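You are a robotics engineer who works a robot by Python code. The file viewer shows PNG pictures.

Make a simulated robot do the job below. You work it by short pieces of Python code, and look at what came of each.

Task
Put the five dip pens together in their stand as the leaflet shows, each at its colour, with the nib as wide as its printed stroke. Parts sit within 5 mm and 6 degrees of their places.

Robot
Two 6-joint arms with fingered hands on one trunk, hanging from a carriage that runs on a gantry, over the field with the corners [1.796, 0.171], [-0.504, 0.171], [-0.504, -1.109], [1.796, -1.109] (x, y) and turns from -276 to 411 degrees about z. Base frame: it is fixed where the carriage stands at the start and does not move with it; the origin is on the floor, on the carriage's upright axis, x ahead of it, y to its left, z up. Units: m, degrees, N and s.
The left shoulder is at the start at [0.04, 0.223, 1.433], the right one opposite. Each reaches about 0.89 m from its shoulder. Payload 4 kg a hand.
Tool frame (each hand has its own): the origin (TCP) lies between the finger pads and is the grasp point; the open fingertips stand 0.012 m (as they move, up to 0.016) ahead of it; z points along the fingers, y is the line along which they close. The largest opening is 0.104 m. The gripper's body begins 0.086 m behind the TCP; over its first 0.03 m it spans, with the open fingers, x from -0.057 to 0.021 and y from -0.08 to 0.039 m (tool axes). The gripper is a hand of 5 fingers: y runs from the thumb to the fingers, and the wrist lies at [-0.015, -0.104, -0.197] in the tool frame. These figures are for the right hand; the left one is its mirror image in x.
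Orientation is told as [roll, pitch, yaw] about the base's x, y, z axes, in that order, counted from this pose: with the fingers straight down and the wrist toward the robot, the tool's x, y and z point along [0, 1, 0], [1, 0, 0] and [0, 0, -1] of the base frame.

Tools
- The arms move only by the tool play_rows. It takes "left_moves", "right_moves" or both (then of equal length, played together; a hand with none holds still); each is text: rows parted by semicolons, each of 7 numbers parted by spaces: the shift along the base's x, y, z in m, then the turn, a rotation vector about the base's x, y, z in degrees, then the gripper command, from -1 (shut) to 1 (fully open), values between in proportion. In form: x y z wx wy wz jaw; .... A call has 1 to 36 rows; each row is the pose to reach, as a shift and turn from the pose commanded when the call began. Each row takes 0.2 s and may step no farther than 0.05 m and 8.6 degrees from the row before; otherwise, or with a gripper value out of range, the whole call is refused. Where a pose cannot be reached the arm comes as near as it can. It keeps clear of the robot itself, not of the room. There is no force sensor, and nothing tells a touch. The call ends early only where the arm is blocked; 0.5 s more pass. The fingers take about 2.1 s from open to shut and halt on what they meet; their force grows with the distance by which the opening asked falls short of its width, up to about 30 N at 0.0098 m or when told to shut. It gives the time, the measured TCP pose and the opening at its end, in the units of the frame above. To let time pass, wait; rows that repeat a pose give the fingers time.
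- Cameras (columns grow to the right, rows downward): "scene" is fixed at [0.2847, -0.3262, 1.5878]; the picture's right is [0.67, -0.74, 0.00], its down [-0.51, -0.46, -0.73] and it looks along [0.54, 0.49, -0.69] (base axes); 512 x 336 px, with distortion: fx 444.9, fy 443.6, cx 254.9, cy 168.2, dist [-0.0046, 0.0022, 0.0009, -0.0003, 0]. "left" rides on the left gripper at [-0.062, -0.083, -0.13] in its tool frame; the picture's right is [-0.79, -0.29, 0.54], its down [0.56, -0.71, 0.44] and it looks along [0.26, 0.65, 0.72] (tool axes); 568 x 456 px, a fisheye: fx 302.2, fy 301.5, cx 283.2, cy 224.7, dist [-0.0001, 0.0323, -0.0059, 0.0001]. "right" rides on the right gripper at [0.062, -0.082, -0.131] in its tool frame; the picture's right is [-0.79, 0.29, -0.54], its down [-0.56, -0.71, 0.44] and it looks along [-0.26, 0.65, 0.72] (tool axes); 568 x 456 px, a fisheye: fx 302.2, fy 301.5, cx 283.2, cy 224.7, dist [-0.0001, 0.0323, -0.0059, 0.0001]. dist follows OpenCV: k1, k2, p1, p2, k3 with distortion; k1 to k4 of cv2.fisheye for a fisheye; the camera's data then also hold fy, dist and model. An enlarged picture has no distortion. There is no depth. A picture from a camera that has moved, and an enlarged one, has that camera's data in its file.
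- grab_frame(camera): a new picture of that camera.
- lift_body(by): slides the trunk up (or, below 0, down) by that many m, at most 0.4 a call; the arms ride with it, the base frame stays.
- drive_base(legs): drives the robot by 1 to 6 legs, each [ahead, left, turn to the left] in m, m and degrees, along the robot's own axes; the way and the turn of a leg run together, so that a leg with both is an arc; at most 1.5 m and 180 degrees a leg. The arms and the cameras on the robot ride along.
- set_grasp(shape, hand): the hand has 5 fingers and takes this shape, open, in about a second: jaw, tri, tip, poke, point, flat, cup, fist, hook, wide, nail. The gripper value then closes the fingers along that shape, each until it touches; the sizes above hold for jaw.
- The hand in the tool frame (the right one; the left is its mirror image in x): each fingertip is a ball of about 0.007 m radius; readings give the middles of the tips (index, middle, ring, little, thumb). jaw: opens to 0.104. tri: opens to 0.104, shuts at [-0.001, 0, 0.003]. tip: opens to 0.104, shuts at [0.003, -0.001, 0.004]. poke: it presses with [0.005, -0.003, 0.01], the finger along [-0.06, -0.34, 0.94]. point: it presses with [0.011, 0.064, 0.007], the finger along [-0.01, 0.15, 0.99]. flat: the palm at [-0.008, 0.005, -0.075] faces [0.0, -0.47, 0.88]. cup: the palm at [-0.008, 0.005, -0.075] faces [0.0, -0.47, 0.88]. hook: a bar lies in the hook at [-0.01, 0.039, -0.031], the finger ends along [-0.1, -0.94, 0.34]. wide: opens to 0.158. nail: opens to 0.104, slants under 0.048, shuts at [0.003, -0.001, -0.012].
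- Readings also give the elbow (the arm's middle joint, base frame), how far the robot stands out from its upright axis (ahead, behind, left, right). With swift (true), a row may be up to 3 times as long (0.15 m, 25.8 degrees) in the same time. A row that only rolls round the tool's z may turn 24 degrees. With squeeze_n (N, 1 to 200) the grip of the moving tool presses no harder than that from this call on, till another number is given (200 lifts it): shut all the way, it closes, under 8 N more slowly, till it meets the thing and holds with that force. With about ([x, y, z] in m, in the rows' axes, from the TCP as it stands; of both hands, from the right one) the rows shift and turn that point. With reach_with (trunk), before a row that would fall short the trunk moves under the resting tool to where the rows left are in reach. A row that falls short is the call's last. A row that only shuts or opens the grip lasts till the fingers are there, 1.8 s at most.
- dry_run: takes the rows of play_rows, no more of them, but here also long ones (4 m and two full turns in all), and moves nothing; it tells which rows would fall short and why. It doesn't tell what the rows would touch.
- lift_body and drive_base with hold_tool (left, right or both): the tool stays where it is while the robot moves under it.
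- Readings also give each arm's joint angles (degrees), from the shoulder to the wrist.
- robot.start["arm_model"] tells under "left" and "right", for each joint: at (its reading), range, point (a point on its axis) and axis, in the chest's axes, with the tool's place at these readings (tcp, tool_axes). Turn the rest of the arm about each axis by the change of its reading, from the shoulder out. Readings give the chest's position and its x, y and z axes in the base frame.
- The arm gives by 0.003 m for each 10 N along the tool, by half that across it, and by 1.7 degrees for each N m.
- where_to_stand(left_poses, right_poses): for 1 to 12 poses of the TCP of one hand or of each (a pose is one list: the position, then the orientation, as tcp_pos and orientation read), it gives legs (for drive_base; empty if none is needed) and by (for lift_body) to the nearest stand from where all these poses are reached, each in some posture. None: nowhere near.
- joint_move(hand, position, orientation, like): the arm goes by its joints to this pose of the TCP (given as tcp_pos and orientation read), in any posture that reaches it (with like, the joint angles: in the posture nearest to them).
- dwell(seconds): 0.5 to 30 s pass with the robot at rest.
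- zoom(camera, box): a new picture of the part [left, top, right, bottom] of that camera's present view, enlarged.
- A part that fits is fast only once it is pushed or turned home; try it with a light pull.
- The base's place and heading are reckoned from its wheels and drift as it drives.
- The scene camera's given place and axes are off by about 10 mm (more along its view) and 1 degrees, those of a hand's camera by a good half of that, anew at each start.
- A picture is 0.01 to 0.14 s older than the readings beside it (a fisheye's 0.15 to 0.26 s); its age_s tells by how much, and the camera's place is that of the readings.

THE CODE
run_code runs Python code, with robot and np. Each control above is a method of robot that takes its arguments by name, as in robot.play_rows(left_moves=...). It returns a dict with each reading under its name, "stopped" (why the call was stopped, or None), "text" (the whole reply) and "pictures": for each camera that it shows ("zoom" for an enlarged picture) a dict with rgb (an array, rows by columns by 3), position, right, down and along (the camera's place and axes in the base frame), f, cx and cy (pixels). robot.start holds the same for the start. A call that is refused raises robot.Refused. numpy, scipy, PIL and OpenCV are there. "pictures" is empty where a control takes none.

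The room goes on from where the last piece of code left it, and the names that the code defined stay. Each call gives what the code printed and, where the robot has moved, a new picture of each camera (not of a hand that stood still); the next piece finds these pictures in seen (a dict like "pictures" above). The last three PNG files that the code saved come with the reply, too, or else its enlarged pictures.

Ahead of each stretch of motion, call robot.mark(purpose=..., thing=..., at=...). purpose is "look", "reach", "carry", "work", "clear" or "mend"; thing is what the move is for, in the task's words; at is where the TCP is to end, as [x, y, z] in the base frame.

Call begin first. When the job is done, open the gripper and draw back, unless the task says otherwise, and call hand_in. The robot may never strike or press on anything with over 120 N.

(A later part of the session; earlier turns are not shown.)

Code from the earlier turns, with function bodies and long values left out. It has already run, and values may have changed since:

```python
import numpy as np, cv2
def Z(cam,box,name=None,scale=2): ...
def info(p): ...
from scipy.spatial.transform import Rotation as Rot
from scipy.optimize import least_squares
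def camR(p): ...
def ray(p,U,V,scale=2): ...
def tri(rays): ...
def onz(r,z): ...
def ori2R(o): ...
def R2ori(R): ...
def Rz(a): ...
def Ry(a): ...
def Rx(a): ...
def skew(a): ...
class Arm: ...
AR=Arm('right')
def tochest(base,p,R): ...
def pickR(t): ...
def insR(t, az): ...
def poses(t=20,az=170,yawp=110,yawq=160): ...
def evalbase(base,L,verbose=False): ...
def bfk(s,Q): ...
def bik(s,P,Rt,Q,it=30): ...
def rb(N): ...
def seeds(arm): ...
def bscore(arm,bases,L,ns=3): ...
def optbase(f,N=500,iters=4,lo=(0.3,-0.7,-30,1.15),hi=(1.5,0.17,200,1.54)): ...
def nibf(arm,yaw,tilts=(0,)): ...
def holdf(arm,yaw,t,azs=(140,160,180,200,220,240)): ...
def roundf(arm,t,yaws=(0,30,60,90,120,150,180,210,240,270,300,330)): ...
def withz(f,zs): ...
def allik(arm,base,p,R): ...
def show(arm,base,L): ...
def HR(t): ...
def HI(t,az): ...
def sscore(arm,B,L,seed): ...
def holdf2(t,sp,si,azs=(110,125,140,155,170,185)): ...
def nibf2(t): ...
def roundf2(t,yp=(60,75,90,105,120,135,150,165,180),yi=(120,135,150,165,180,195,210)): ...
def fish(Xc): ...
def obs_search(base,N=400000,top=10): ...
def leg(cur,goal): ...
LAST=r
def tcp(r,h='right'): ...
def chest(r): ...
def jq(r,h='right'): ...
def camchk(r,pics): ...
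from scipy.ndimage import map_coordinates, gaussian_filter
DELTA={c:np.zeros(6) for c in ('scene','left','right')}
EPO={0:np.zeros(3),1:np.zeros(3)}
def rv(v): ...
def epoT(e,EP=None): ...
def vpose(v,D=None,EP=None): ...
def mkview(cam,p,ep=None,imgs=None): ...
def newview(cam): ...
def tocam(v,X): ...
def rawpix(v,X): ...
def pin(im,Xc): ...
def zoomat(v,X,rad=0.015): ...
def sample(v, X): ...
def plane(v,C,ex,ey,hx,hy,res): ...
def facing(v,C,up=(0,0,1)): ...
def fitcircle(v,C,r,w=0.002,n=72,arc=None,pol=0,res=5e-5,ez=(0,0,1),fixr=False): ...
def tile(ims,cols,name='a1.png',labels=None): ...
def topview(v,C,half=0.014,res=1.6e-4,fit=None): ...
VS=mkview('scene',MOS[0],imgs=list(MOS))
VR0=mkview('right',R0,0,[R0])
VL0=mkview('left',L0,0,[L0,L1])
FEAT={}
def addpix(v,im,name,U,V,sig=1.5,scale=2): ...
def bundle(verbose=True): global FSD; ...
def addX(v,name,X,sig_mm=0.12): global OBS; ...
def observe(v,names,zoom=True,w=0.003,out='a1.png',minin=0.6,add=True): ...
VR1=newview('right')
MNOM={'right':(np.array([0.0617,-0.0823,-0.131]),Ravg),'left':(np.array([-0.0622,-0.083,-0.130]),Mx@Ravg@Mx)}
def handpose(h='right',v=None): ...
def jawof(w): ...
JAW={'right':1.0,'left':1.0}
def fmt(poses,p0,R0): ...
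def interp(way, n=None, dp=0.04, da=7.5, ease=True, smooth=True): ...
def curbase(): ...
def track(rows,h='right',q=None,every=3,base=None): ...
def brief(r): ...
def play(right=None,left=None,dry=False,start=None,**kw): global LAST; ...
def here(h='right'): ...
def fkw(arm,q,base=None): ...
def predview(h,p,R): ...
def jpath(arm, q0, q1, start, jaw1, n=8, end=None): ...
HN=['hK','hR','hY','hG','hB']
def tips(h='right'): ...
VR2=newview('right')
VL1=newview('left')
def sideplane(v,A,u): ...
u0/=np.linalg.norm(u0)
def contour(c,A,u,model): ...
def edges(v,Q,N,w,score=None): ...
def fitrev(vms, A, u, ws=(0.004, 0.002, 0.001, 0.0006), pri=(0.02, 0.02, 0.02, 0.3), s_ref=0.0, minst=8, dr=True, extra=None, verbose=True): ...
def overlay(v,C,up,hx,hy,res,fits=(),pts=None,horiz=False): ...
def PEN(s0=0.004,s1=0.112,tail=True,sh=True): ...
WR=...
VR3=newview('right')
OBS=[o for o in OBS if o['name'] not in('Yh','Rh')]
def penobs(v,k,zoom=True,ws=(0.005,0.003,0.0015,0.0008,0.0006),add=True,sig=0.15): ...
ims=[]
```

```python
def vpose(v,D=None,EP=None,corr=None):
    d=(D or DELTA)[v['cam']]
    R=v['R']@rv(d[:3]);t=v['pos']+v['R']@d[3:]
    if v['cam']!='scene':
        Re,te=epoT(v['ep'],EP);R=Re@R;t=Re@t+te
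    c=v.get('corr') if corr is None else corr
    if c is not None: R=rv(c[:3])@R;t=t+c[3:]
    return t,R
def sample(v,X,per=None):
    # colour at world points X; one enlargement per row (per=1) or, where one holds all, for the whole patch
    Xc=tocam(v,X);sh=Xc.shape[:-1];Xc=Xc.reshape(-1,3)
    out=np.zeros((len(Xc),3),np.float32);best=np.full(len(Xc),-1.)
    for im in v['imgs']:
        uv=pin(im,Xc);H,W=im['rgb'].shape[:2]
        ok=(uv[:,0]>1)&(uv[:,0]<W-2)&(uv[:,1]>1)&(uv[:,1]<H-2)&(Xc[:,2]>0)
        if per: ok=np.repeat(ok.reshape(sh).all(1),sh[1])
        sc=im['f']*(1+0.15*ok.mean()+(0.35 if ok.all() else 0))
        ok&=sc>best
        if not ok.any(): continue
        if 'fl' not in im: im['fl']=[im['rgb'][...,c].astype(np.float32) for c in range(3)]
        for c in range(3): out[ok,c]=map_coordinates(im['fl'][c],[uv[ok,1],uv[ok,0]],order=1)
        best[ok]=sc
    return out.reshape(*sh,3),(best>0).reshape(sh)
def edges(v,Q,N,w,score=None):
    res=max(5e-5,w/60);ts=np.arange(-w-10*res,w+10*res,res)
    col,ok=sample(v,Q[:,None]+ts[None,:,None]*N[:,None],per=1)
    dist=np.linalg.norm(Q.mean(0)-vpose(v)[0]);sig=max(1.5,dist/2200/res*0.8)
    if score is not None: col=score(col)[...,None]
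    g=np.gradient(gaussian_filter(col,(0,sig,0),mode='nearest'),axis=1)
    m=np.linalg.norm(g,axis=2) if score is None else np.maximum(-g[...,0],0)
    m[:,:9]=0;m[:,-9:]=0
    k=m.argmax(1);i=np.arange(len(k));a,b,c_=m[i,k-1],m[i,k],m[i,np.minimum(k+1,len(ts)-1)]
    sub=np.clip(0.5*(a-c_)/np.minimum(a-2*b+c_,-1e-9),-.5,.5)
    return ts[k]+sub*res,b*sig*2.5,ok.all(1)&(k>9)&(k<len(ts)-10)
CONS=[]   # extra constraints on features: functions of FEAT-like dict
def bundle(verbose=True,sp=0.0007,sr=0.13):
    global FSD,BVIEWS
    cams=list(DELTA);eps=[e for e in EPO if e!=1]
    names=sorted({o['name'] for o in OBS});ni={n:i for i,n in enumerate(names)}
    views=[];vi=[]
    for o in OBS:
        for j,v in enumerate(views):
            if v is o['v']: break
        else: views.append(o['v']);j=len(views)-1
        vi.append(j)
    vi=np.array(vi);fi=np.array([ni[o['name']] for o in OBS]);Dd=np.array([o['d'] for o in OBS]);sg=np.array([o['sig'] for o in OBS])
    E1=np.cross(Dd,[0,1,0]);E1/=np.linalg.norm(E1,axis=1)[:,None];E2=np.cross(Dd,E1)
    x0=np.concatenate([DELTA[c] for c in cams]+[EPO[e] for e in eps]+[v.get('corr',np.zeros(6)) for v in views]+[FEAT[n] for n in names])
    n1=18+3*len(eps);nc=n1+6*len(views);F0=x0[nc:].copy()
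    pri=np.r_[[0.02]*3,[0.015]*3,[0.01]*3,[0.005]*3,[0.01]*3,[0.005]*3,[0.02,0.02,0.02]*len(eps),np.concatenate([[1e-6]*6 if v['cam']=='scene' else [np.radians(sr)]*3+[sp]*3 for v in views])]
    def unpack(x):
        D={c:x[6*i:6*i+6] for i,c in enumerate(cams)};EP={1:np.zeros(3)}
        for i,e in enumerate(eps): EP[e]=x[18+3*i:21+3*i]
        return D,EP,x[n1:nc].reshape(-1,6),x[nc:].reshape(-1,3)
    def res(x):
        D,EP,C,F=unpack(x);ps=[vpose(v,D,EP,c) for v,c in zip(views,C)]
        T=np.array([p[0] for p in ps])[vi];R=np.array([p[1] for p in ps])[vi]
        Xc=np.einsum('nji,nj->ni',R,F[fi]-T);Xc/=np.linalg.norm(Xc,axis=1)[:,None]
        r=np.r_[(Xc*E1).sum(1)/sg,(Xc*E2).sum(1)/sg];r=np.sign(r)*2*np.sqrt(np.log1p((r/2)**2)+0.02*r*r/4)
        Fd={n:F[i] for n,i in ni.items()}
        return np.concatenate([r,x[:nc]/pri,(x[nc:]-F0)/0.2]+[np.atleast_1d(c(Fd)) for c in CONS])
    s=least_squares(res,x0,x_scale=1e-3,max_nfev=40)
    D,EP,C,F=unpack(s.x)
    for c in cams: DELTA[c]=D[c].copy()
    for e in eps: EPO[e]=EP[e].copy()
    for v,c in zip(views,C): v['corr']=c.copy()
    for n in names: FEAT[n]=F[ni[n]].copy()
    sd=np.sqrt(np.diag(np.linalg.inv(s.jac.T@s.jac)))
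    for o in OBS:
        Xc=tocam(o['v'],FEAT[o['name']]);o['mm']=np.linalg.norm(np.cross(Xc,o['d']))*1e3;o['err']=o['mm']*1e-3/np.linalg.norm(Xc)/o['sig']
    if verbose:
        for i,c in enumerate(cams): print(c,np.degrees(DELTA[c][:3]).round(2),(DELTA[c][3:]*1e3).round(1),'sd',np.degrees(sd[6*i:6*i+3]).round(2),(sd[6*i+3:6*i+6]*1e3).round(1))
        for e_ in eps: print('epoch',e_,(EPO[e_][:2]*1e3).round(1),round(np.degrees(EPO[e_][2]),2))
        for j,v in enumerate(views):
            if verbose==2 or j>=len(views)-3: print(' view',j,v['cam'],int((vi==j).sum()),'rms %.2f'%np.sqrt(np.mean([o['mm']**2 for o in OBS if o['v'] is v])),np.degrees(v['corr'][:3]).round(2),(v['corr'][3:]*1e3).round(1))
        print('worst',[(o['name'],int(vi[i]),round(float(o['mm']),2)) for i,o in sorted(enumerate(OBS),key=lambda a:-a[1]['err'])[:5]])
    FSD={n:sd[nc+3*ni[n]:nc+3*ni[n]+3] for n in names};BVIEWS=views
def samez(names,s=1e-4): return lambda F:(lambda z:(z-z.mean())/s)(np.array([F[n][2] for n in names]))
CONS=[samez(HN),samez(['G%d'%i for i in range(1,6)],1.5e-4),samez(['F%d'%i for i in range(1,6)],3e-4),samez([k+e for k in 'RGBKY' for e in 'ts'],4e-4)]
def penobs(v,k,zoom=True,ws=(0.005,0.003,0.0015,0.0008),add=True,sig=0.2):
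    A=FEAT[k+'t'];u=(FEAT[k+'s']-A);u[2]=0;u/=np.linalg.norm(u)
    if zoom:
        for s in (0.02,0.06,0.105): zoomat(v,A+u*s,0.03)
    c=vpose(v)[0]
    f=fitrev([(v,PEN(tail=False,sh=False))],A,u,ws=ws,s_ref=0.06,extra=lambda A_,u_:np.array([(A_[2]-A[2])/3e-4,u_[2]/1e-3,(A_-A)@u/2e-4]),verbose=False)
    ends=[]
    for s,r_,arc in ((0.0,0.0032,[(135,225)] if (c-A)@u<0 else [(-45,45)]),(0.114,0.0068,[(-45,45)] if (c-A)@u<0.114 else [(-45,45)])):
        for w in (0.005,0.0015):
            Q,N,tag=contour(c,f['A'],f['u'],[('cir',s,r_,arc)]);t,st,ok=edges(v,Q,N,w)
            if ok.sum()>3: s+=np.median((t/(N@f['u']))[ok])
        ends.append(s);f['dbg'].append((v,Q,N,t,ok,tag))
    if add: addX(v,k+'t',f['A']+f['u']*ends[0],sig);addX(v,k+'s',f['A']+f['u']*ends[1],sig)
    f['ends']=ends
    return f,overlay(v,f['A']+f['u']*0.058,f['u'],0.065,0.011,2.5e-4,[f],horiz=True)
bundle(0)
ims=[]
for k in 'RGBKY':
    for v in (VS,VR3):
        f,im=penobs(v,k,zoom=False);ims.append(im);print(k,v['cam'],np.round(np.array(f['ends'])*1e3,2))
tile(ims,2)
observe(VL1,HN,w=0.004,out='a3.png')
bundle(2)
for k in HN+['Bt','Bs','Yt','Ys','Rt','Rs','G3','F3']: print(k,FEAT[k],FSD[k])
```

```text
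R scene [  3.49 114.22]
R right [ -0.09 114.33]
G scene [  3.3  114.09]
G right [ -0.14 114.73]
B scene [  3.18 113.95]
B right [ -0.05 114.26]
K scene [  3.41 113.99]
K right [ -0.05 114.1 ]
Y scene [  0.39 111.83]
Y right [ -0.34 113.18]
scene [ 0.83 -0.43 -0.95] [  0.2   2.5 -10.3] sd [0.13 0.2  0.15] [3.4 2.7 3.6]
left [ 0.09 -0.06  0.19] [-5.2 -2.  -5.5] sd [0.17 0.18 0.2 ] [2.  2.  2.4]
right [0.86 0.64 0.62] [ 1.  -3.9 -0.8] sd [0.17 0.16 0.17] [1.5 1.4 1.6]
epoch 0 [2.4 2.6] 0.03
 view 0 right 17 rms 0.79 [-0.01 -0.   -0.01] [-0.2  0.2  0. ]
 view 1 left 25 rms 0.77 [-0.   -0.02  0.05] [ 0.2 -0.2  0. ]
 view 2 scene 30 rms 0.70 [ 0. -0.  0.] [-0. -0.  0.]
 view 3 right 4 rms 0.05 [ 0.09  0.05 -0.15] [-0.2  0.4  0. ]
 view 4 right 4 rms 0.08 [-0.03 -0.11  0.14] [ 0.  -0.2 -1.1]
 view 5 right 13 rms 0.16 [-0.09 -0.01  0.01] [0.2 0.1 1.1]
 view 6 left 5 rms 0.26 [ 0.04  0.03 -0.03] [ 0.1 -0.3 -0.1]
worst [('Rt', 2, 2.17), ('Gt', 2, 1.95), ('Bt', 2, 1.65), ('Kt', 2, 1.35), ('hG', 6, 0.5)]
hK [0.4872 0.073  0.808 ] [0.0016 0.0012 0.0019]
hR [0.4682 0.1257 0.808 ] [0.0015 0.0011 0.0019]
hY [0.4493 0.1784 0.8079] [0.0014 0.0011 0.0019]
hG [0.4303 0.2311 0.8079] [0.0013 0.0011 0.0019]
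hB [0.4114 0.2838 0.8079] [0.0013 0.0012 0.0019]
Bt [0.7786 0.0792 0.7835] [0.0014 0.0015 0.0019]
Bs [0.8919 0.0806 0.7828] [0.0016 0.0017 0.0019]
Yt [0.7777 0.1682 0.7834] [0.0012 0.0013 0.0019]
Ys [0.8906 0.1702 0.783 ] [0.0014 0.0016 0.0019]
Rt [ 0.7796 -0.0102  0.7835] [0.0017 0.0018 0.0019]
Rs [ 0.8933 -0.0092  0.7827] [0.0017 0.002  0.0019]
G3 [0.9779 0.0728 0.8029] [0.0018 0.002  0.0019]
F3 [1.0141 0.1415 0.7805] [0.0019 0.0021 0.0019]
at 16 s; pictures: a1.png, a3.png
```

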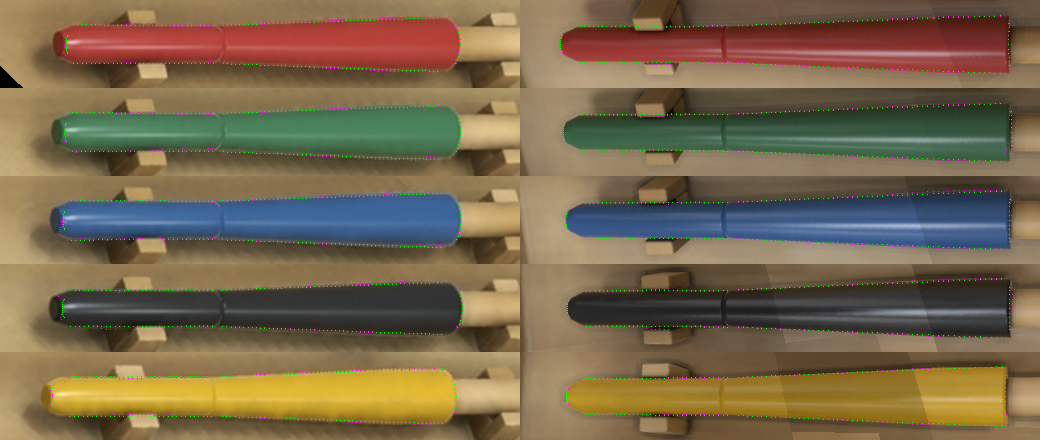

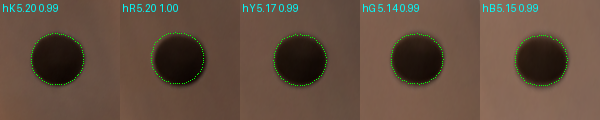

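```python
def penobs(v,k,zoom=True,ws=(0.005,0.003,0.0015,0.0008),add=True,sig=0.2):
    A=FEAT[k+'t'];u=(FEAT[k+'s']-A);u[2]=0;u/=np.linalg.norm(u);A=FEAT[k+'s']-0.114*u
    if zoom:
        for s in (0.02,0.06,0.105): zoomat(v,A+u*s,0.03)
    c=vpose(v)[0]
    f=fitrev([(v,PEN(tail=False,sh=False))],A,u,ws=ws,s_ref=0.06,extra=lambda A_,u_:np.array([(A_[2]-A[2])/3e-4,u_[2]/1e-3,(A_-A)@u/2e-4]),verbose=False)
    ends=[]
    for r_,arc,wl in ((0.0068,[(-45,45)],(0.003,0.001)),(0.0032,[(135,225)] if (c-A)@u<0 else [(-45,45)],(0.001,0.0007))):
        s=ends[0]-0.1142 if ends else 0.114
        for w in wl:
            Q,N,tag=contour(c,f['A'],f['u'],[('cir',s,r_,arc)]);t,st,ok=edges(v,Q,N,w)
            if ok.sum()>3: s+=np.median((t/(N@f['u']))[ok])
        ends.append(s);f['dbg'].append((v,Q,N,t,ok,tag))
    ends=ends[::-1]
    if add: addX(v,k+'t',f['A']+f['u']*ends[0],sig);addX(v,k+'s',f['A']+f['u']*ends[1],sig)
    f['ends']=ends
    return f,overlay(v,f['A']+f['u']*0.058,f['u'],0.065,0.011,2.5e-4,[f],horiz=True)
ims=[]
for k in 'RGBKY':
    for v in (VS,VR3):
        f,im=penobs(v,k,zoom=False);ims.append(im);print(k,v['cam'],np.round(np.array(f['ends'])*1e3,2),end='; ')
bundle(0)
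def standax():
    a=FEAT['hB']-FEAT['hK'];a[2]=0;a/=np.linalg.norm(a);return a,np.array([a[1],-a[0],0])
sa,sf=standax();print('\nrow dir',sa,np.degrees(np.arctan2(sf[1],sf[0])),np.linalg.norm(FEAT['hB']-FEAT['hK'])/4)
ims=[plane(v,FEAT['hY']+sf*0.012,sa,-sf,0.15,0.05,3e-4) for v in (VS,VR2,VL1)]
tile(ims,1)
```

```text
R scene [ -0.83 113.74]; R right [ -0.23 114.05]; G scene [ -1.25 113.43]; G right [ -0.44 114.17]; B scene [ -0.96 113.71]; B right [  0.15 114.06]; K scene [ -0.97 113.72]; K right [  0.66 114.1 ]; Y scene [ -1.06 113.64]; Y right [  0.79 114.11]; 
row dir [-0.3393  0.9407  0.    ] 19.83397154531825 0.055723965632599376
at 16 s; pictures: a1.png
```

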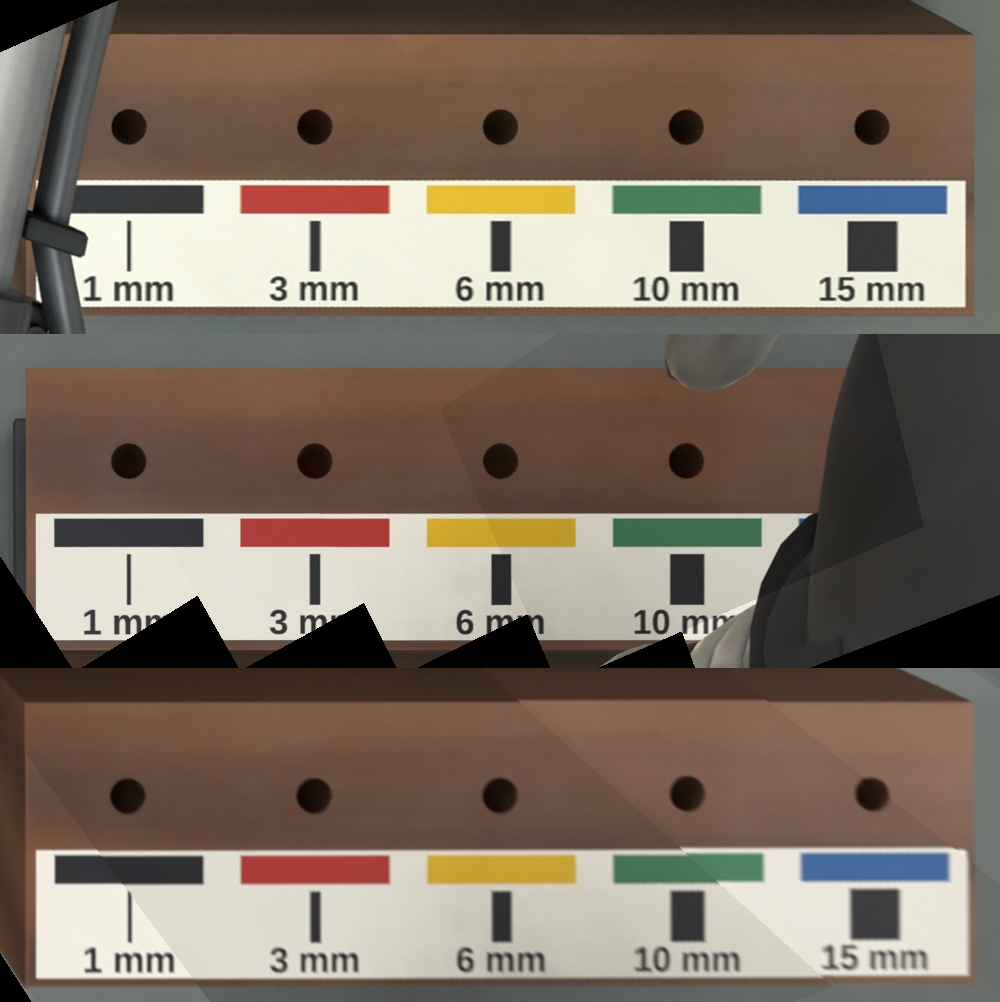

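```python
for im in VL1['imgs']: print(im['position'],im['along'],im['right'],im['f'])
VL1['imgs']=VL1['imgs'][:5];OBS=[o for o in OBS if o['v'] is not VL1]
observe(VL1,HN,zoom=False,w=0.004,out=None)
VL2=newview('left');observe(VL2,HN+['G1','G2','G3','G4','G5','F1','F2','F3','F4','F5'],w=0.005,out='a3.png')
bundle(0)
# label patches: stroke + colour bar, matched to a template from the fixed camera
VS2=newview('scene')
for k in HN: zoomat(VS2,FEAT[k]+sf*0.02,0.03)
VS['imgs']+=VS2['imgs']
LAB={}
def labpatch(v,C,m=0.0):
    sa,sf=standax();im=plane(v,C,sa,-sf,0.0265+m,0.0135+m,2e-4).astype(np.float32);return im
for k in 'KRYGB':
    C=FEAT['h'+k]+sf*0.030;FEAT['l'+k]=C;LAB['l'+k]=labpatch(VS2,C);addX(VS,'l'+k,C,0.1)
def labobs(v,zoom=True,m=0.005,add=True,thr=0.93,keys=None):
    sa,sf=standax();out={}
    for n,T in LAB.items():
        if keys and n not in keys: continue
        if zoom and zoomat(v,FEAT[n],0.034) is None: continue
        im=labpatch(v,FEAT[n],m)
        if (im.sum(2)==0).mean()>0.1: continue
        cc=cv2.matchTemplate(gaussian_filter(im.mean(2),1.5),gaussian_filter(T.mean(2),1.5),cv2.TM_CCOEFF_NORMED);j,i=np.unravel_index(cc.argmax(),cc.shape)
        if cc.max()<thr or min(i,j)<1 or j>cc.shape[0]-2 or i>cc.shape[1]-2: continue
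        sub=lambda a,b,c:0.5*(a-c)/(a-2*b+c)
        X=FEAT[n]+sa*((i+sub(*cc[j,i-1:i+2]))*2e-4-m)+sf*((j+sub(*cc[j-1:j+2,i]))*2e-4-m)
        out[n]=(X,round(float(cc.max()),3))
        if add: addX(v,n,X,0.12)
    return out
CONS[0]=samez(HN);CONS.append(samez(list(LAB)))
for v,z in ((VR2,False),(VL2,True),(VL0,False),(VR1,False)):
    print({n:(((x-FEAT[n])*1e3).round(2).tolist(),c) for n,(x,c) in labobs(v,z).items()})
ims=[]
for k in 'RGBKY': ims.append(penobs(VL2,k,sig=0.4)[1]);ims.append(penobs(VR0,k,zoom=False,sig=0.4)[1])
tile(ims,2)
observe(VR0,['G2','G3','G4','G5'],zoom=False,out=None);observe(VL0,['G2','G3','G4','G5'],zoom=False,out=None)
tile(ims,2)
bundle(2)
for k in HN+['lY','Bt','Bs','Yt','Ys','Rt','Rs','G3','F3']: print(k,FEAT[k],FSD[k])
```

```text
[ 0.3379 -0.2216  1.0494] [ 0.1793  0.6703 -0.7202] [0.4531 0.5935 0.6651] 1995.8
[ 0.3379 -0.2216  1.0494] [ 0.1793  0.6703 -0.7202] [0.4531 0.5935 0.6651] 1998.9
[ 0.3379 -0.2216  1.0494] [ 0.1793  0.6703 -0.7202] [0.4531 0.5935 0.6651] 1952.9
[ 0.3379 -0.2216  1.0494] [ 0.1793  0.6703 -0.7202] [0.4531 0.5935 0.6651] 1911.8
[ 0.3379 -0.2216  1.0494] [ 0.1793  0.6703 -0.7202] [0.4531 0.5935 0.6651] 1850.6
[ 0.3381 -0.2216  1.0494] [ 0.1792  0.6702 -0.7202] [0.4533 0.5936 0.665 ] 2005.3
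[ 0.3381 -0.2216  1.0494] [ 0.1792  0.6702 -0.7202] [0.4533 0.5936 0.665 ] 1983.4
[ 0.3381 -0.2216  1.0494] [ 0.1792  0.6702 -0.7202] [0.4533 0.5936 0.665 ] 1962.0
[ 0.3381 -0.2216  1.0494] [ 0.1792  0.6702 -0.7202] [0.4533 0.5936 0.665 ] 1894.7
[ 0.3381 -0.2216  1.0494] [ 0.1792  0.6702 -0.7202] [0.4533 0.5936 0.665 ] 1826.7
{'lK': ([-0.24, -0.17, 0.0], 0.977), 'lR': ([-0.23, -0.15, 0.0], 0.997), 'lY': ([-0.19, -0.1, 0.0], 0.992)}
{'lK': ([0.23, 0.23, 0.0], 0.997), 'lR': ([0.23, 0.31, 0.0], 0.996), 'lY': ([0.12, 0.08, 0.0], 0.995), 'lG': ([0.11, 0.16, 0.0], 0.994), 'lB': ([0.01, 0.17, 0.0], 0.991)}
{'lK': ([-0.03, -0.23, 0.0], 0.988), 'lR': ([-0.02, -0.27, 0.0], 0.988), 'lY': ([0.03, -0.32, 0.0], 0.987), 'lG': ([-0.04, -0.28, 0.0], 0.989), 'lB': ([-0.08, -0.24, 0.0], 0.989)}
{'lG': ([-0.08, -0.17, 0.0], 0.994), 'lB': ([-0.18, -0.12, 0.0], 0.997)}
scene [ 0.48 -0.38 -0.8 ] [-0.3 -2.3 -9.8] sd [0.09 0.12 0.12] [2.4 1.8 2.4]
left [-0.03  0.15  0.27] [-6.3 -3.7 -3. ] sd [0.1  0.1  0.14] [1.2 1.8 1.6]
right [0.69 0.77 0.57] [ 0.2 -5.   0.1] sd [0.14 0.12 0.12] [1.3 1.  1.2]
epoch 0 [0.1 1.8] -0.07
 view 0 right 22 rms 0.53 [-0.01  0.01  0.01] [-0.5  0.3  0.3]
 view 1 left 30 rms 0.72 [-0.01  0.02  0.09] [ 0.5 -0.3  0. ]
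 view 2 scene 35 rms 0.17 [ 0. -0.  0.] [-0. -0.  0.]
 view 3 right 6 rms 0.04 [ 0.09  0.05 -0.15] [-0.3  0.6 -0.1]
 view 4 right 7 rms 0.05 [-0.08 -0.07  0.08] [-0.2 -0.2 -1. ]
 view 5 right 13 rms 0.11 [-0.03  0.02  0.04] [0.3 0.  0.8]
 view 6 left 5 rms 0.03 [0.03 0.02 0.02] [ 0.  -0.4  0.1]
 view 7 left 21 rms 0.30 [ 0.03  0.06 -0.05] [ 0.2 -0.1 -0.1]
worst [('Ys', 7, 1.12), ('G1', 1, 2.33), ('Yt', 7, 0.46), ('Gs', 5, 0.23), ('G5', 0, 1.36)]
hK [0.4865 0.0731 0.8081] [0.001  0.001  0.0013]
hR [0.4676 0.1258 0.8081] [0.001  0.001  0.0013]
hY [0.4488 0.1785 0.8081] [0.0009 0.001  0.0013]
hG [0.43   0.2312 0.8081] [0.0009 0.001  0.0013]
hB [0.4112 0.2839 0.8081] [0.0009 0.0011 0.0013]
lY [0.477  0.1885 0.8084] [0.0009 0.001  0.0013]
Bt [0.777  0.0782 0.7804] [0.0013 0.0009 0.0014]
Bs [0.8916 0.0796 0.7802] [0.0014 0.001  0.0014]
Yt [0.7759 0.1681 0.7804] [0.0011 0.0008 0.0014]
Ys [0.8903 0.1697 0.7804] [0.0013 0.001  0.0014]
Rt [ 0.7782 -0.0119  0.7805] [0.0014 0.001  0.0014]
Rs [ 0.8928 -0.0103  0.7802] [0.0016 0.0011 0.0014]
G3 [0.9776 0.0716 0.8004] [0.0016 0.0011 0.0015]
F3 [1.0136 0.14   0.7778] [0.0017 0.0012 0.0015]
at 16 s; pictures: a3.png, a1.png
```

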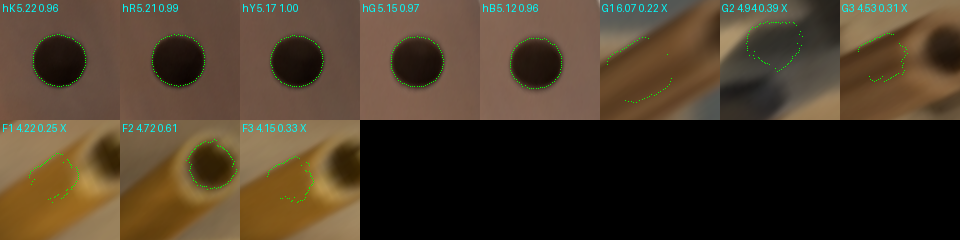

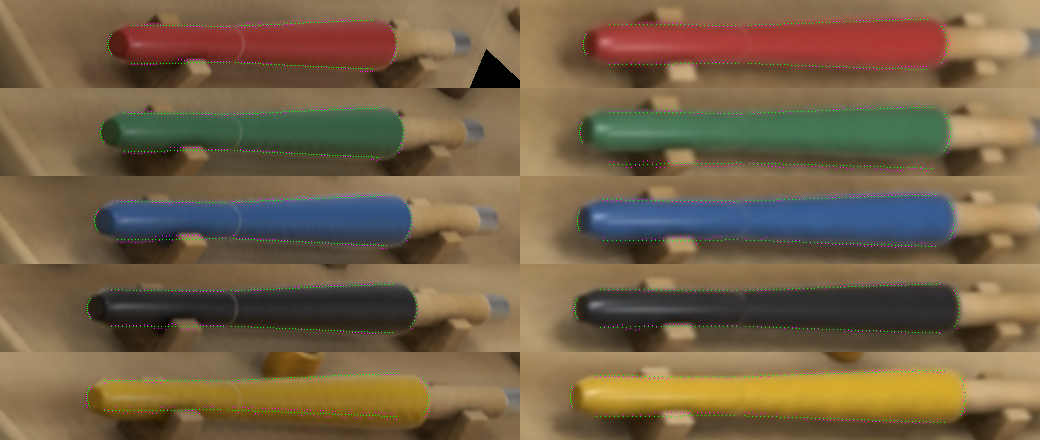

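```python
OBS=[o for o in OBS if not(o['v'] is VR0 and o['name'] in('Gt','Gs')) and not(o['v'] is VL2 and o['name'] in('Yt','Ys','F2'))]
import inspect
def handtrue(v):
    # pose of the tool, from the (corrected) camera pose
    t,R=vpose(v);d=DELTA[v['cam']];Rg=R@rv(d[:3]).T;tg=t-Rg@d[3:]
    Rh=Rg@MNOM[v['cam']][1].T;return tg-Rh@MNOM[v['cam']][0],Rh
def ballpts(v,C,r=0.007,n=48):
    ex,ey,d=facing(v,C,(0.3,0.2,1));a=np.linspace(0,2*np.pi,n,endpoint=False)
    return C+r*(np.cos(a)[:,None]*ex+np.sin(a)[:,None]*ey)
bundle(0)
p,R=handtrue(VR3);T=np.array(LAST['right_fingertips'])[[0,1,4]];print(T)
Tw=p+T@R.T
zoomat(VR3,p,0.04)
VS3=newview('scene');zoomat(VS3,p,0.04)
bp=np.concatenate([ballpts(VR3,c) for c in Tw]);bs=np.concatenate([ballpts(VS3,c) for c in Tw]);bl=np.concatenate([ballpts(VL2,c) for c in Tw])
zoomat(VL2,p,0.04)
tile([overlay(VR3,p,-R[:,2],0.035,0.035,1.6e-4,pts=bp),overlay(VS3,p,(0,0,1),0.035,0.035,1.6e-4,pts=bs),overlay(VL2,p,(0,0,1),0.035,0.035,1.6e-4,pts=bl)],3)
print(p,handpose()[0])
```

```text
[[ 0.0065  0.0221  0.0044]
 [-0.0103  0.0216  0.0043]
 [-0.0008 -0.0232  0.0026]]
[0.7916 0.1163 0.8844] [0.7913 0.1164 0.8835]
at 16 s; pictures: a1.png
```

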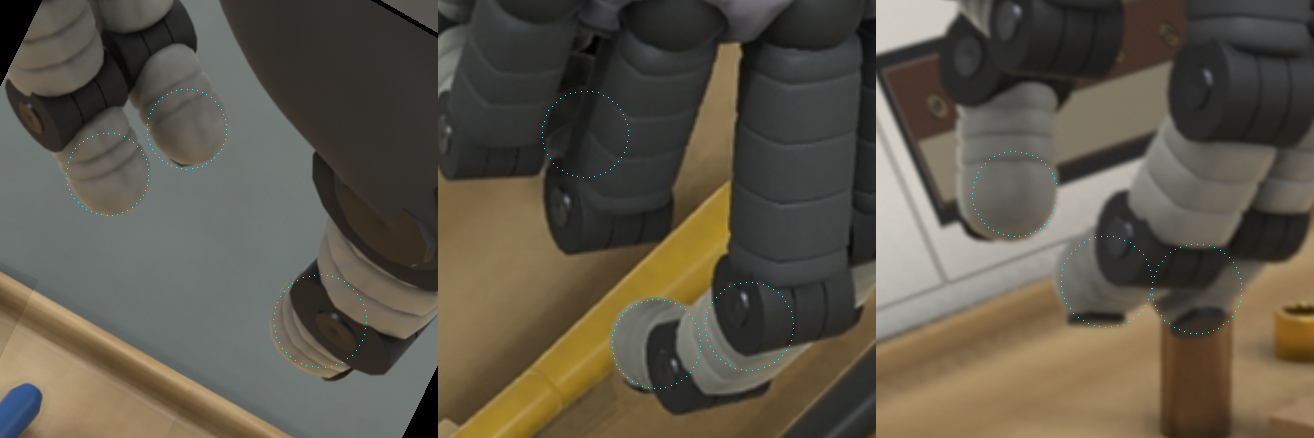

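```python
def fitrev(vms,A,u,ws=(0.004,0.002,0.001,0.0006),pri=(0.02,0.02,0.02,0.3),s_ref=0.0,minst=8,dr=True,extra=None,verbose=True):
    A=np.array(A,float);u=np.array(u,float);u/=np.linalg.norm(u);P0=A+u*s_ref;u0=u.copy()
    e1=np.cross(u0,[0,1,0] if abs(u0[1])<0.8 else [1,0,0]);e1/=np.linalg.norm(e1);e2=np.cross(u0,e1)
    x=np.zeros(5+len(vms))
    def pose(x):
        uu=u0+x[3]*e1+x[4]*e2;uu/=np.linalg.norm(uu);return P0+x[:3]-uu*s_ref,uu
    for w in ws:
        A,u=pose(x);rows=[];dbg=[]
        for j,vm in enumerate(vms):
            v,model=vm[:2];c=vpose(v)[0];Q,N,tag=contour(c,A,u,model)
            t,st,ok=edges(v,Q+N*x[5+j],N,w,vm[2] if len(vm)>2 else None);ok&=st>minst
            J=np.zeros((len(Q),len(x)));J[:,:3]=N;Rr=Q-(A+u*s_ref)
            J[:,3]=(np.cross(np.cross(u,e1),Rr)*N).sum(1);J[:,4]=(np.cross(np.cross(u,e2),Rr)*N).sum(1);J[:,5+j]=1
            rows.append((J[ok],t[ok]));dbg.append((v,Q+N*x[5+j],N,t,ok,tag))
        J=np.concatenate([r[0] for r in rows]);t=np.concatenate([r[1] for r in rows]);sg=1e-4
        pr=np.r_[pri[:3],pri[3],pri[3],[6e-5 if dr and w<=0.001 else 1e-6]*len(vms)]
        ex=(lambda y:extra(*pose(y))) if extra else (lambda y:np.zeros(0))
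        fs=max(1.2,w/4/sg)
        def f(dx):
            r=(J@dx-t)/sg;r=np.sign(r)*fs*np.sqrt(np.log1p((r/fs)**2))
            return np.r_[r*0.35,(x+dx)/pr,ex(x+dx)]
        s=least_squares(f,np.zeros(len(x)),x_scale=1e-3);x=x+s.x;e=J@s.x-t
    A,u=pose(x);sd=np.sqrt(np.diag(np.linalg.inv(s.jac.T@s.jac)))
    k=0;stat=[]
    for (Jr,tr),d in zip(rows,dbg):
        ee=e[k:k+len(tr)];k+=len(tr);stat.append('%s %d/%d'%(d[0]['cam'][0],(np.abs(ee)<2e-4).sum(),len(d[1])))
    if verbose: print('fit A',A,'u',u,'sd mm',(sd[:3]*1e3).round(2),'deg',np.degrees(sd[3:5]).round(2),'dr',(x[5:]*1e3).round(2),stat)
    return dict(A=A,u=u,dbg=dbg,sd=sd)
def pengrasp(k,s=0.101):
    u=FEAT[k+'s']-FEAT[k+'t'];u[2]=0;u/=np.linalg.norm(u)
    P=FEAT[k+'s']+u*(s-0.1145)+[0,0,0.0028]
    return P,Rz(np.degrees(np.arctan2(u[1],u[0])))@HR(15)
P,Rg=pengrasp('B');print(P)
robot.mark(purpose='reach',thing='blue pen holder',at=P.tolist())
st=handtrue(VR3)
WR=interp([(*st,JAW['right']),(P+[-0.008,0.002,0.045],Rg,jawof(0.024)),(P+[0,0,0.02],Rg,jawof(0.024))])+[(P+[0,0,0.007],Rg,jawof(0.024)),(P,Rg,jawof(0.024))]
track(WR)
r=play(WR,start=st)
```

```text
[0.8781 0.0795 0.7831]
   2 [0.852 0.09  0.84 ] [ -49.   27.  121.   60.  -59. -108.] 0.0 0.069 elb [1.16 0.14 1.21] w [0.89 0.19 1.04]
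   5 [0.878 0.079 0.79 ] [ -46.   22.  110.   62.  -61. -122.] 0.0 0.075 elb [1.15 0.11 1.19] w [0.91 0.18 0.98]
   6 [0.878 0.079 0.783] [ -45.   21.  109.   62.  -61. -123.] 0.0 0.076 elb [1.15 0.11 1.19] w [0.91 0.18 0.98]
track right 7 rows: min sv 0.064 margin 17 err 0.0000 max dq 11
t 18.3 stopped None tcp [0.8781, 0.0804, 0.7826] [-15.0, 0.2, -88.9] w 0.0245 q [-45.3, 20.9, 0.0, 108.7, 61.4, -61.5, -123.6] chest z 1.4324
  ! right joints allow a turn about the tool's z of: [80.0, -60.0]
  off target mm [-1.18  0.29 -0.89] deg [0.08 0.07 0.23]
at 18 s; pictures: scene, right
```

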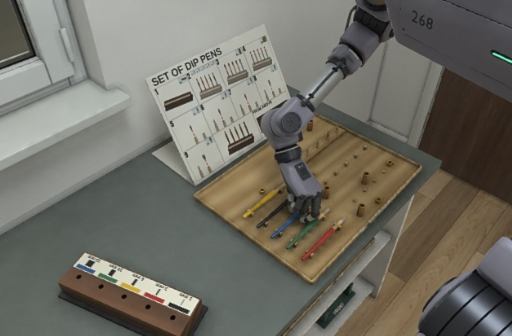

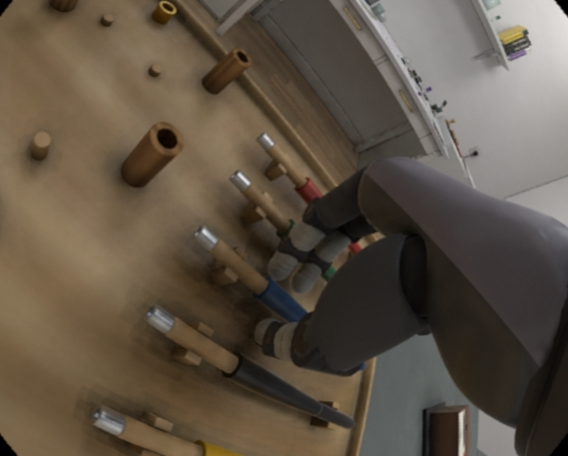

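```python
VR4=newview('right');print(tips())
ims=[]
for k in 'RG': ims.append(penobs(VR4,k)[1])
observe(VR4,['G5'],out=None)
bundle()
p,R=handtrue(VR4)
for k in 'B':
    u=FEAT[k+'s']-FEAT[k+'t'];u/=np.linalg.norm(u)
    print('shoulder in tool',(FEAT[k+'s']-p)@R,'axis',u@R,'off target',((p-P)*1e3).round(1))
zoomat(VR4,p,0.04)
Tw=p+np.array(LAST['right_fingertips'])[[0,1,4]]@R.T
ims2=overlay(VR4,p,-R[:,2],0.04,0.035,1.6e-4,pts=np.concatenate([ballpts(VR4,c) for c in Tw]+[contour(vpose(VR4)[0],FEAT['Bt'],u,PEN())[0]]))
tile(ims,1,'a2.png');tile([ims2],1)
```

```text
[[ 0.0079  0.0189  0.0032]
 [-0.0096  0.0206  0.0038]
 [-0.0262 -0.0065 -0.0559]
 [-0.0416 -0.0087 -0.0631]
 [ 0.     -0.0192  0.0023]]
scene [ 0.44 -0.35 -0.77] [-1.3 -2.7 -9.8] sd [0.09 0.11 0.12] [2.2 1.8 2.3]
left [-0.04  0.17  0.3 ] [-6.3 -4.6 -2.7] sd [0.1  0.11 0.14] [1.2 1.6 1.5]
right [0.72 0.81 0.6 ] [ 0.8 -5.   0.4] sd [0.13 0.12 0.11] [1.2 0.9 1.1]
epoch 0 [-1.1  2.7] -0.07
 view 6 left 5 rms 0.03 [0.02 0.01 0.02] [ 0.  -0.4  0.1]
 view 7 left 18 rms 0.14 [ 0.03  0.05 -0.05] [ 0.1 -0.1 -0.1]
 view 8 right 5 rms 5.03 [-0.13 -0.04  0.08] [ 0.1 -0.2  0.3]
worst [('Gt', 8, 10.19), ('Gs', 8, 4.61), ('Rs', 8, 1.09), ('Rt', 5, 0.31), ('Gs', 2, 0.32)]
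shoulder in tool [ 0.0138 -0.0004 -0.0013] axis [ 0.9662  0.0063 -0.2576] off target [-0.9 -0.3 -0.5]
at 18 s; pictures: scene, a2.png, a1.png
```

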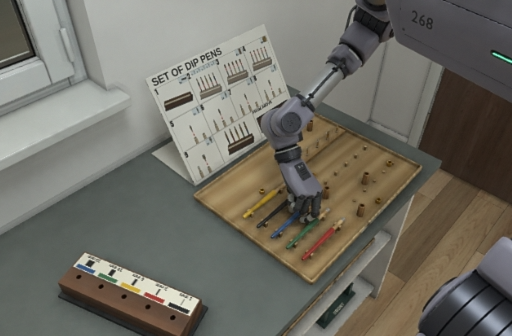

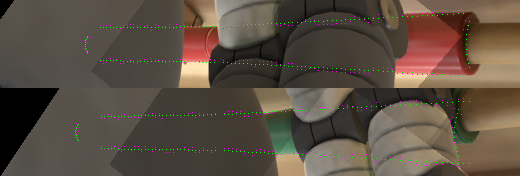

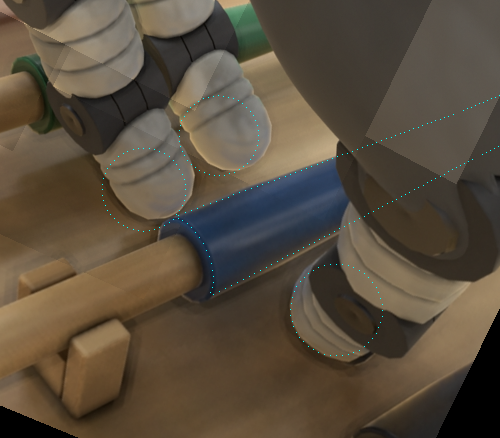

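```python
OBS=[o for o in OBS if not(o['v'] is VR4 and o['name'] in('Gt','Gs','Rt','Rs'))]
observe(VR4,['G3','G5','F5'],out='a2.png');bundle()
def grip(j,h='right',**kw):
    global LAST
    r=robot.play_rows(**{h+'_moves':'0 0 0 0 0 0 %.3f'%j},**kw);LAST=r;JAW[h]=j;brief(r);print('  tips',np.array(r[h+'_fingertips'])[[0,1,4]].tolist());return r
r=grip(-1)
```

```text
scene [ 0.44 -0.37 -0.76] [-1.1 -2.5 -9.4] sd [0.09 0.11 0.11] [2.2 1.8 2.3]
left [-0.04  0.18  0.3 ] [-6.3 -4.7 -2.5] sd [0.1  0.11 0.14] [1.2 1.7 1.5]
right [0.65 0.78 0.58] [ 0.9 -5.3  0.6] sd [0.13 0.11 0.12] [1.2 0.9 1.1]
epoch 0 [-1.3  2.7] -0.07
 view 6 left 5 rms 0.03 [0.02 0.02 0.03] [ 0.  -0.4  0.1]
 view 7 left 18 rms 0.12 [ 0.03  0.06 -0.05] [ 0.2 -0.1 -0.1]
 view 8 right 3 rms 0.01 [-0.05 -0.02  0.02] [ 0.3 -0.3  0.5]
worst [('G1', 1, 2.32), ('Gs', 2, 0.28), ('Gs', 5, 0.2), ('Kt', 1, 1.08), ('G5', 0, 1.36)]
t 19.8 stopped None tcp [0.878, 0.0805, 0.7827] [-15.0, 0.2, -88.9] w 0.0071 q [-45.3, 21.0, 0.0, 108.8, 61.4, -61.5, -123.6] chest z 1.4324
  ! right joints allow a turn about the tool's z of: [80.0, -60.0]
  tips [[0.0056, 0.0102, 0.0047], [-0.0096, 0.0101, 0.0045], [-0.0004, -0.011, 0.0019]]
at 20 s; pictures: scene, right, a2.png
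```

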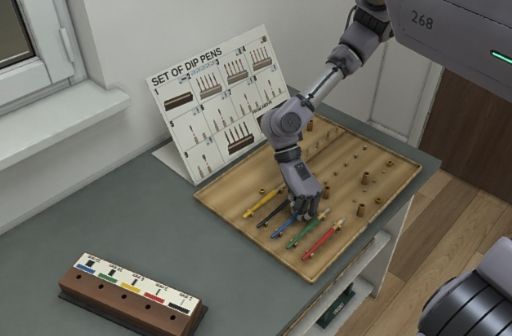

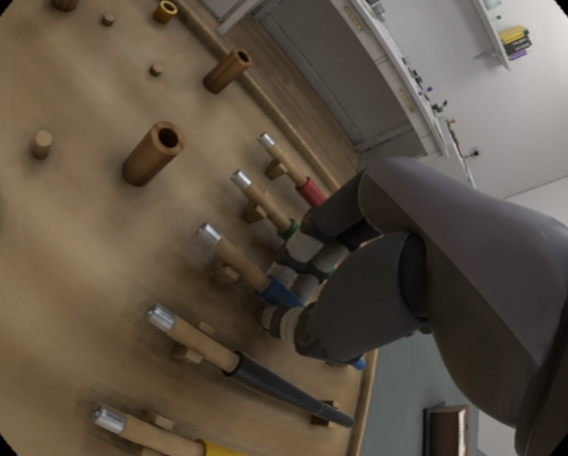

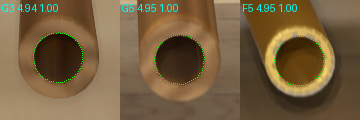

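```python
VR5=newview('right');VR5['corr']=VR4['corr'].copy();print(tips())
p,R=handtrue(VR5)
uB=FEAT['Bs']-FEAT['Bt'];uB/=np.linalg.norm(uB)
zoomat(VR5,p,0.035);zoomat(VR5,FEAT['Bs']+uB*0.025,0.03);zoomat(VR5,FEAT['Bt'],0.02)
VS4=newview('scene');zoomat(VS4,FEAT['Bt']+uB*0.04,0.05);zoomat(VS4,FEAT['Bs'],0.05)
VL3=newview('left');VL3['corr']=VL2['corr'].copy();zoomat(VL3,FEAT['Bt']+uB*0.07,0.06)
full=PEN()+[('sil',0.116,0.148,0.0045,0.0045),('cir',0.159,0.0041,[(0,360)])]
ims=[overlay(v,FEAT['Bt']+uB*s,up,0.05,0.03,1.9e-4,pts=contour(vpose(v)[0],FEAT['Bt'],uB,full)[0]) for v,s,up in ((VR5,0.12,-R[:,2]),(VS4,0.05,(0,0,1)),(VL3,0.07,(0,0,1)),(VS4,0.12,(0,0,1)))]
tile(ims,2)
```

```text
[[ 0.0063  0.0111  0.0039]
 [-0.0093  0.0118  0.0039]
 [-0.0254 -0.0063 -0.0611]
 [-0.0413 -0.0085 -0.0661]
 [-0.0002 -0.01    0.0015]]
at 20 s; pictures: scene, a1.png
```

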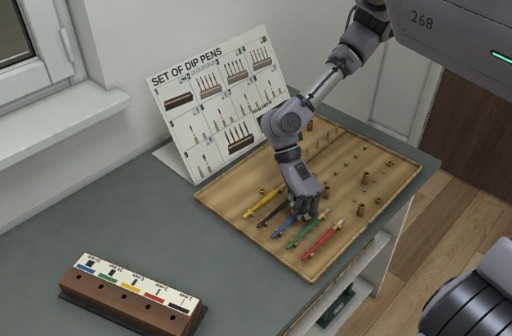

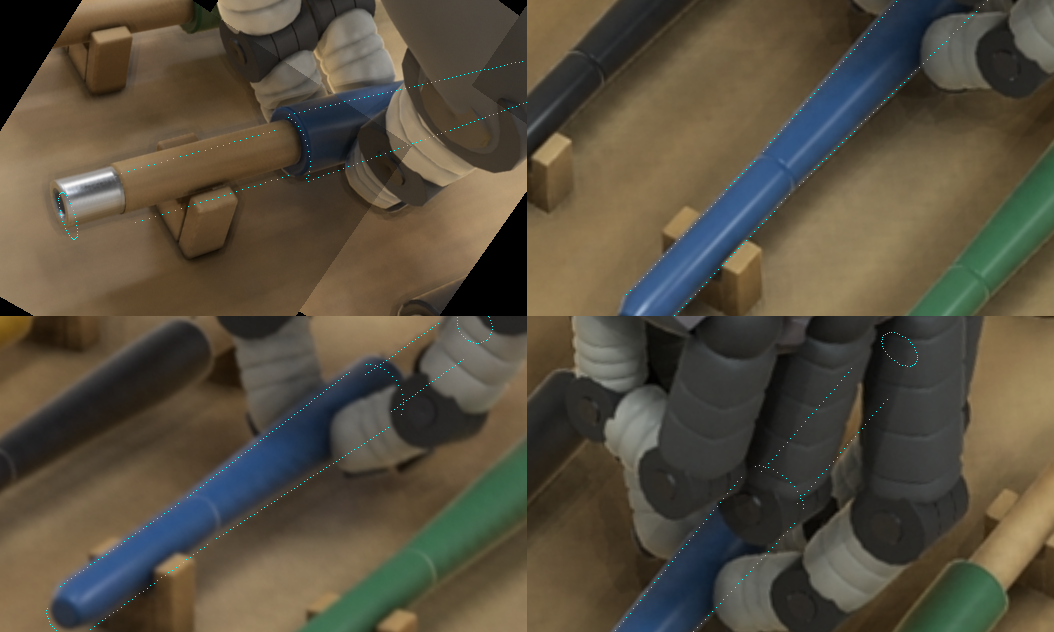

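```python
PT=dict(A=np.array([0.0138,-0.0004,-0.003])-0.1145*np.array([0.9613,0,-0.2756]),u=np.array([0.9613,0,-0.2756]))
def align(a,b):
    c=np.cross(a,b);s=np.linalg.norm(c)
    return np.eye(3) if s<1e-9 else rv(c/s*np.arctan2(s,a@b))
def placepose(part,X,R):
    # tool pose near orientation R that stands the held part upright with its point A at X
    R=align(R@part['u'],np.array([0,0,1.]))@R;return np.asarray(X)-R@part['A'],R
AZ={'B':172,'G':174,'Y':177,'R':181,'K':185}
def carryplan(k,st,part,gap=0.015,verbose=True):
    up=(st[0]+[0,0,0.035],st[1],-1)
    q0=AR.ik(*tochest(curbase(),*up[:2]),jq(LAST))[0]
    E=placepose(part,FEAT['h'+k]+[0,0,gap+0.012],HI(15,AZ[k]))
    q1,e,sv,_=AR.ik(*tochest(curbase(),*E),np.array([5,0,55,-130,-40,-135.]))
    W=jpath(AR,q0,q1,up,-1,n=16,end=E)
    # keep the holder's ends well above tray and stand
    for i,(p,R,j) in enumerate(W):
        s=i/16;W[i]=(p+[0,0,0.05*np.sin(np.pi*s)],R,j)
    W=[(*st,-1)]+W
    rows=[(st[0]+[0,0,0.008],st[1],-1)]+interp([(st[0]+[0,0,0.008],st[1],-1)]+W[1:],dp=0.042,da=7.8)+[(E[0]-[0,0,0.012],E[1],-1)]
    if verbose:
        for p,R,j in rows[::3]: print('tcp',p.round(3),'tail',(p+R@part['A']).round(3),'head',(p+R@(part['A']+0.16*part['u'])).round(3),'cam',(p+R@MNOM['right'][0]).round(2),'turn',round(np.degrees(Rot.from_matrix(R@st[1].T).magnitude())))
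    return rows
st=handtrue(VR5)
WR=carryplan('B',st,PT);track(WR)
```

```text
tcp [0.877 0.08  0.791] tail [0.777 0.078 0.788] head [0.937 0.081 0.791] cam [0.97 0.16 0.9 ] turn 0
tcp [0.856 0.141 0.806] tail [0.756 0.132 0.807] head [0.915 0.147 0.804] cam [0.95 0.2  0.93] turn 14
tcp [0.816 0.234 0.81 ] tail [0.719 0.21  0.81 ] head [0.873 0.25  0.809] cam [0.91 0.26 0.95] turn 38
tcp [0.768 0.31  0.837] tail [0.677 0.27  0.826] head [0.821 0.335 0.844] cam [0.86 0.31 0.98] turn 61
tcp [0.71  0.36  0.876] tail [0.629 0.308 0.845] head [0.757 0.392 0.894] cam [0.8  0.33 1.01] turn 83
tcp [0.643 0.38  0.912] tail [0.578 0.325 0.858] head [0.68  0.413 0.945] cam [0.73 0.32 1.04] turn 106
tcp [0.568 0.371 0.937] tail [0.523 0.324 0.861] head [0.594 0.4   0.983] cam [0.66 0.3  1.06] turn 128
tcp [0.493 0.34  0.946] tail [0.469 0.31  0.852] head [0.505 0.357 1.001] cam [0.58 0.25 1.05] turn 149
tcp [0.423 0.294 0.938] tail [0.42  0.29  0.838] head [0.424 0.296 0.998] cam [0.52 0.2  1.04] turn 171
   2 [0.867 0.109 0.81 ] [ -48.   25.  116.   56.  -60. -118.] 0.0 0.073 elb [1.16 0.13 1.2 ] w [0.9  0.19 1.01]
   5 [0.83  0.204 0.806] [ -44.   24.  113.   34.  -58. -120.] 0.0 0.08 elb [1.14 0.13 1.18] w [0.87 0.21 1.02]
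   8 [0.785 0.287 0.826] [ -38.   23.  109.   13.  -57. -125.] 0.0 0.088 elb [1.11 0.13 1.16] w [0.84 0.23 1.04]
   11 [0.73  0.347 0.862] [ -30.   20.  103.   -6.  -56. -134.] 0.0 0.087 elb [1.08 0.12 1.14] w [0.8  0.23 1.04]
   14 [0.666 0.377 0.901] [ -23.   17.   96.  -26.  -53. -144.] 0.0 0.075 elb [1.04 0.11 1.12] w [0.75 0.22 1.04]
   17 [0.594 0.377 0.931] [ -15.   13.   87.  -46.  -46. -153.] 0.0 0.061 elb [0.99 0.1  1.1 ] w [0.7  0.21 1.03]
   20 [0.518 0.353 0.945] [  -7.   10.   75.  -68.  -39. -158.] 0.0 0.049 elb [0.94 0.09 1.09] w [0.66 0.19 1.01]
   23 [0.444 0.309 0.942] [   1.    8.   63.  -93.  -33. -157.] 0.0 0.044 elb [0.89 0.09 1.09] w [0.61 0.17 0.99]
   26 [0.412 0.285 0.924] [   6.    7.   54. -109.  -31. -152.] 0.0 0.044 elb [0.86 0.09 1.1 ] w [0.59 0.15 0.96]
track right 27 rows: min sv 0.044 margin 14 err 0.0000 max dq 9
at 20 s; pictures: none, as the robot has not moved
```

```python
def hpath(a,b,q0,q1,bulge=0.3,lift=0.04,n=16,jaw=(-1,-1)):
    W=jpath(AR,q0,q1,(a[0],a[1],jaw[0]),jaw[1],n=n,end=b);out=[]
    for i,(p,R,j) in enumerate(W):
        s=i/n;l=a[0]+(b[0]-a[0])*s;d=p-l;d[2]=0
        out.append((l+bulge*d+[0,0,lift*np.sin(np.pi*s)],R,j))
    return out
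def carryplan(k,st,part,gap=0.015,verbose=True,bulge=0.3):
    up=(st[0]+[0,0,0.035],st[1])
    q0=AR.ik(*tochest(curbase(),*up),jq(LAST))[0]
    E=placepose(part,FEAT['h'+k]+[0,0,gap+0.012],HI(15,AZ[k]))
    q1,e,sv,_=AR.ik(*tochest(curbase(),*E),np.array([5,0,55,-130,-40,-135.]))
    W=hpath(up,E,q0,q1,bulge)
    rows=[(st[0]+[0,0,0.008],st[1],-1)]+interp([(st[0]+[0,0,0.008],st[1],-1)]+W,dp=0.042,da=7.8)+[(E[0]-[0,0,0.012],E[1],-1)]
    if verbose:
        for p,R,j in rows[::3]: print('tcp',p.round(3),'tail',(p+R@part['A']).round(3),'head',(p+R@(part['A']+0.16*part['u'])).round(3),'cam',(p+R@MNOM['right'][0]).round(2),'turn',round(np.degrees(Rot.from_matrix(R@st[1].T).magnitude())))
    return rows
for b in (0.0,0.25,0.5):
    WR=carryplan('B',st,PT,bulge=b,verbose=False);track(WR,every=0)
WR=carryplan('B',st,PT,bulge=0.4);track(WR);r=play(WR,dry=True,start=st)
```

```text
track right 27 rows: min sv 0.044 margin 4 err 0.0001 max dq 12
track right 27 rows: min sv 0.044 margin 14 err 0.0001 max dq 11
track right 27 rows: min sv 0.044 margin 15 err 0.0000 max dq 10
tcp [0.877 0.08  0.791] tail [0.777 0.078 0.788] head [0.937 0.081 0.791] cam [0.97 0.16 0.9 ] turn 0
tcp [0.847 0.114 0.837] tail [0.747 0.105 0.838] head [0.906 0.12  0.835] cam [0.94 0.18 0.96] turn 14
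tcp [0.795 0.167 0.866] tail [0.698 0.142 0.866] head [0.853 0.182 0.865] cam [0.89 0.2  1.  ] turn 38
tcp [0.74  0.213 0.892] tail [0.648 0.173 0.881] head [0.793 0.238 0.898] cam [0.83 0.21 1.03] turn 61
tcp [0.68  0.249 0.912] tail [0.599 0.198 0.882] head [0.727 0.281 0.931] cam [0.77 0.22 1.05] turn 83
tcp [0.616 0.273 0.926] tail [0.551 0.219 0.872] head [0.653 0.306 0.959] cam [0.7  0.22 1.06] turn 106
tcp [0.55  0.286 0.934] tail [0.505 0.239 0.857] head [0.575 0.314 0.98 ] cam [0.64 0.21 1.05] turn 128
tcp [0.484 0.289 0.936] tail [0.461 0.26  0.843] head [0.496 0.307 0.992] cam [0.58 0.2  1.04] turn 149
tcp [0.422 0.286 0.936] tail [0.419 0.281 0.836] head [0.423 0.288 0.995] cam [0.52 0.19 1.03] turn 171
   2 [0.863 0.096 0.826] [ -49.   23.  120.   53.  -62. -116.] 0.0 0.072 elb [1.16 0.12 1.2 ] w [0.9  0.18 1.03]
   5 [0.813 0.149 0.857] [ -45.   14.  126.   24.  -69. -119.] 0.0 0.071 elb [1.15 0.07 1.18] w [0.86 0.16 1.08]
   8 [0.759 0.199 0.884] [ -37.    4.  123.   -1.  -73. -133.] 0.0 0.08 elb [1.1  0.02 1.14] w [0.81 0.14 1.09]
   11 [0.7   0.238 0.906] [ -29.   -2.  115.  -22.  -67. -145.] 0.0 0.086 elb [ 1.05 -0.01  1.12] w [0.77 0.12 1.09]
   14 [0.638 0.267 0.922] [ -22.   -3.  103.  -41.  -57. -153.] 0.0 0.075 elb [ 1.01 -0.01  1.1 ] w [0.72 0.11 1.06]
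   17 [0.572 0.283 0.932] [ -15.   -1.   89.  -59.  -48. -155.] 0.0 0.062 elb [0.97 0.02 1.09] w [0.68 0.12 1.03]
   20 [0.506 0.289 0.936] [  -7.    2.   75.  -77.  -40. -156.] 0.0 0.052 elb [0.93 0.04 1.09] w [0.64 0.13 1.  ]
   23 [0.441 0.287 0.936] [   1.    5.   63.  -96.  -34. -157.] 0.0 0.046 elb [0.89 0.07 1.09] w [0.61 0.14 0.98]
   26 [0.412 0.285 0.924] [   6.    7.   54. -109.  -31. -152.] 0.0 0.044 elb [0.86 0.09 1.1 ] w [0.59 0.15 0.96]
track right 27 rows: min sv 0.044 margin 15 err 0.0001 max dq 10
every row is in reach
right fingertips at the last pose, as now bent (base frame): [[0.408, 0.296, 0.928], [0.412, 0.296, 0.913], [0.476, 0.269, 0.915], [0.485, 0.265, 0.901], [0.409, 0.274, 0.922]]
at 20 s; pictures: scene
```

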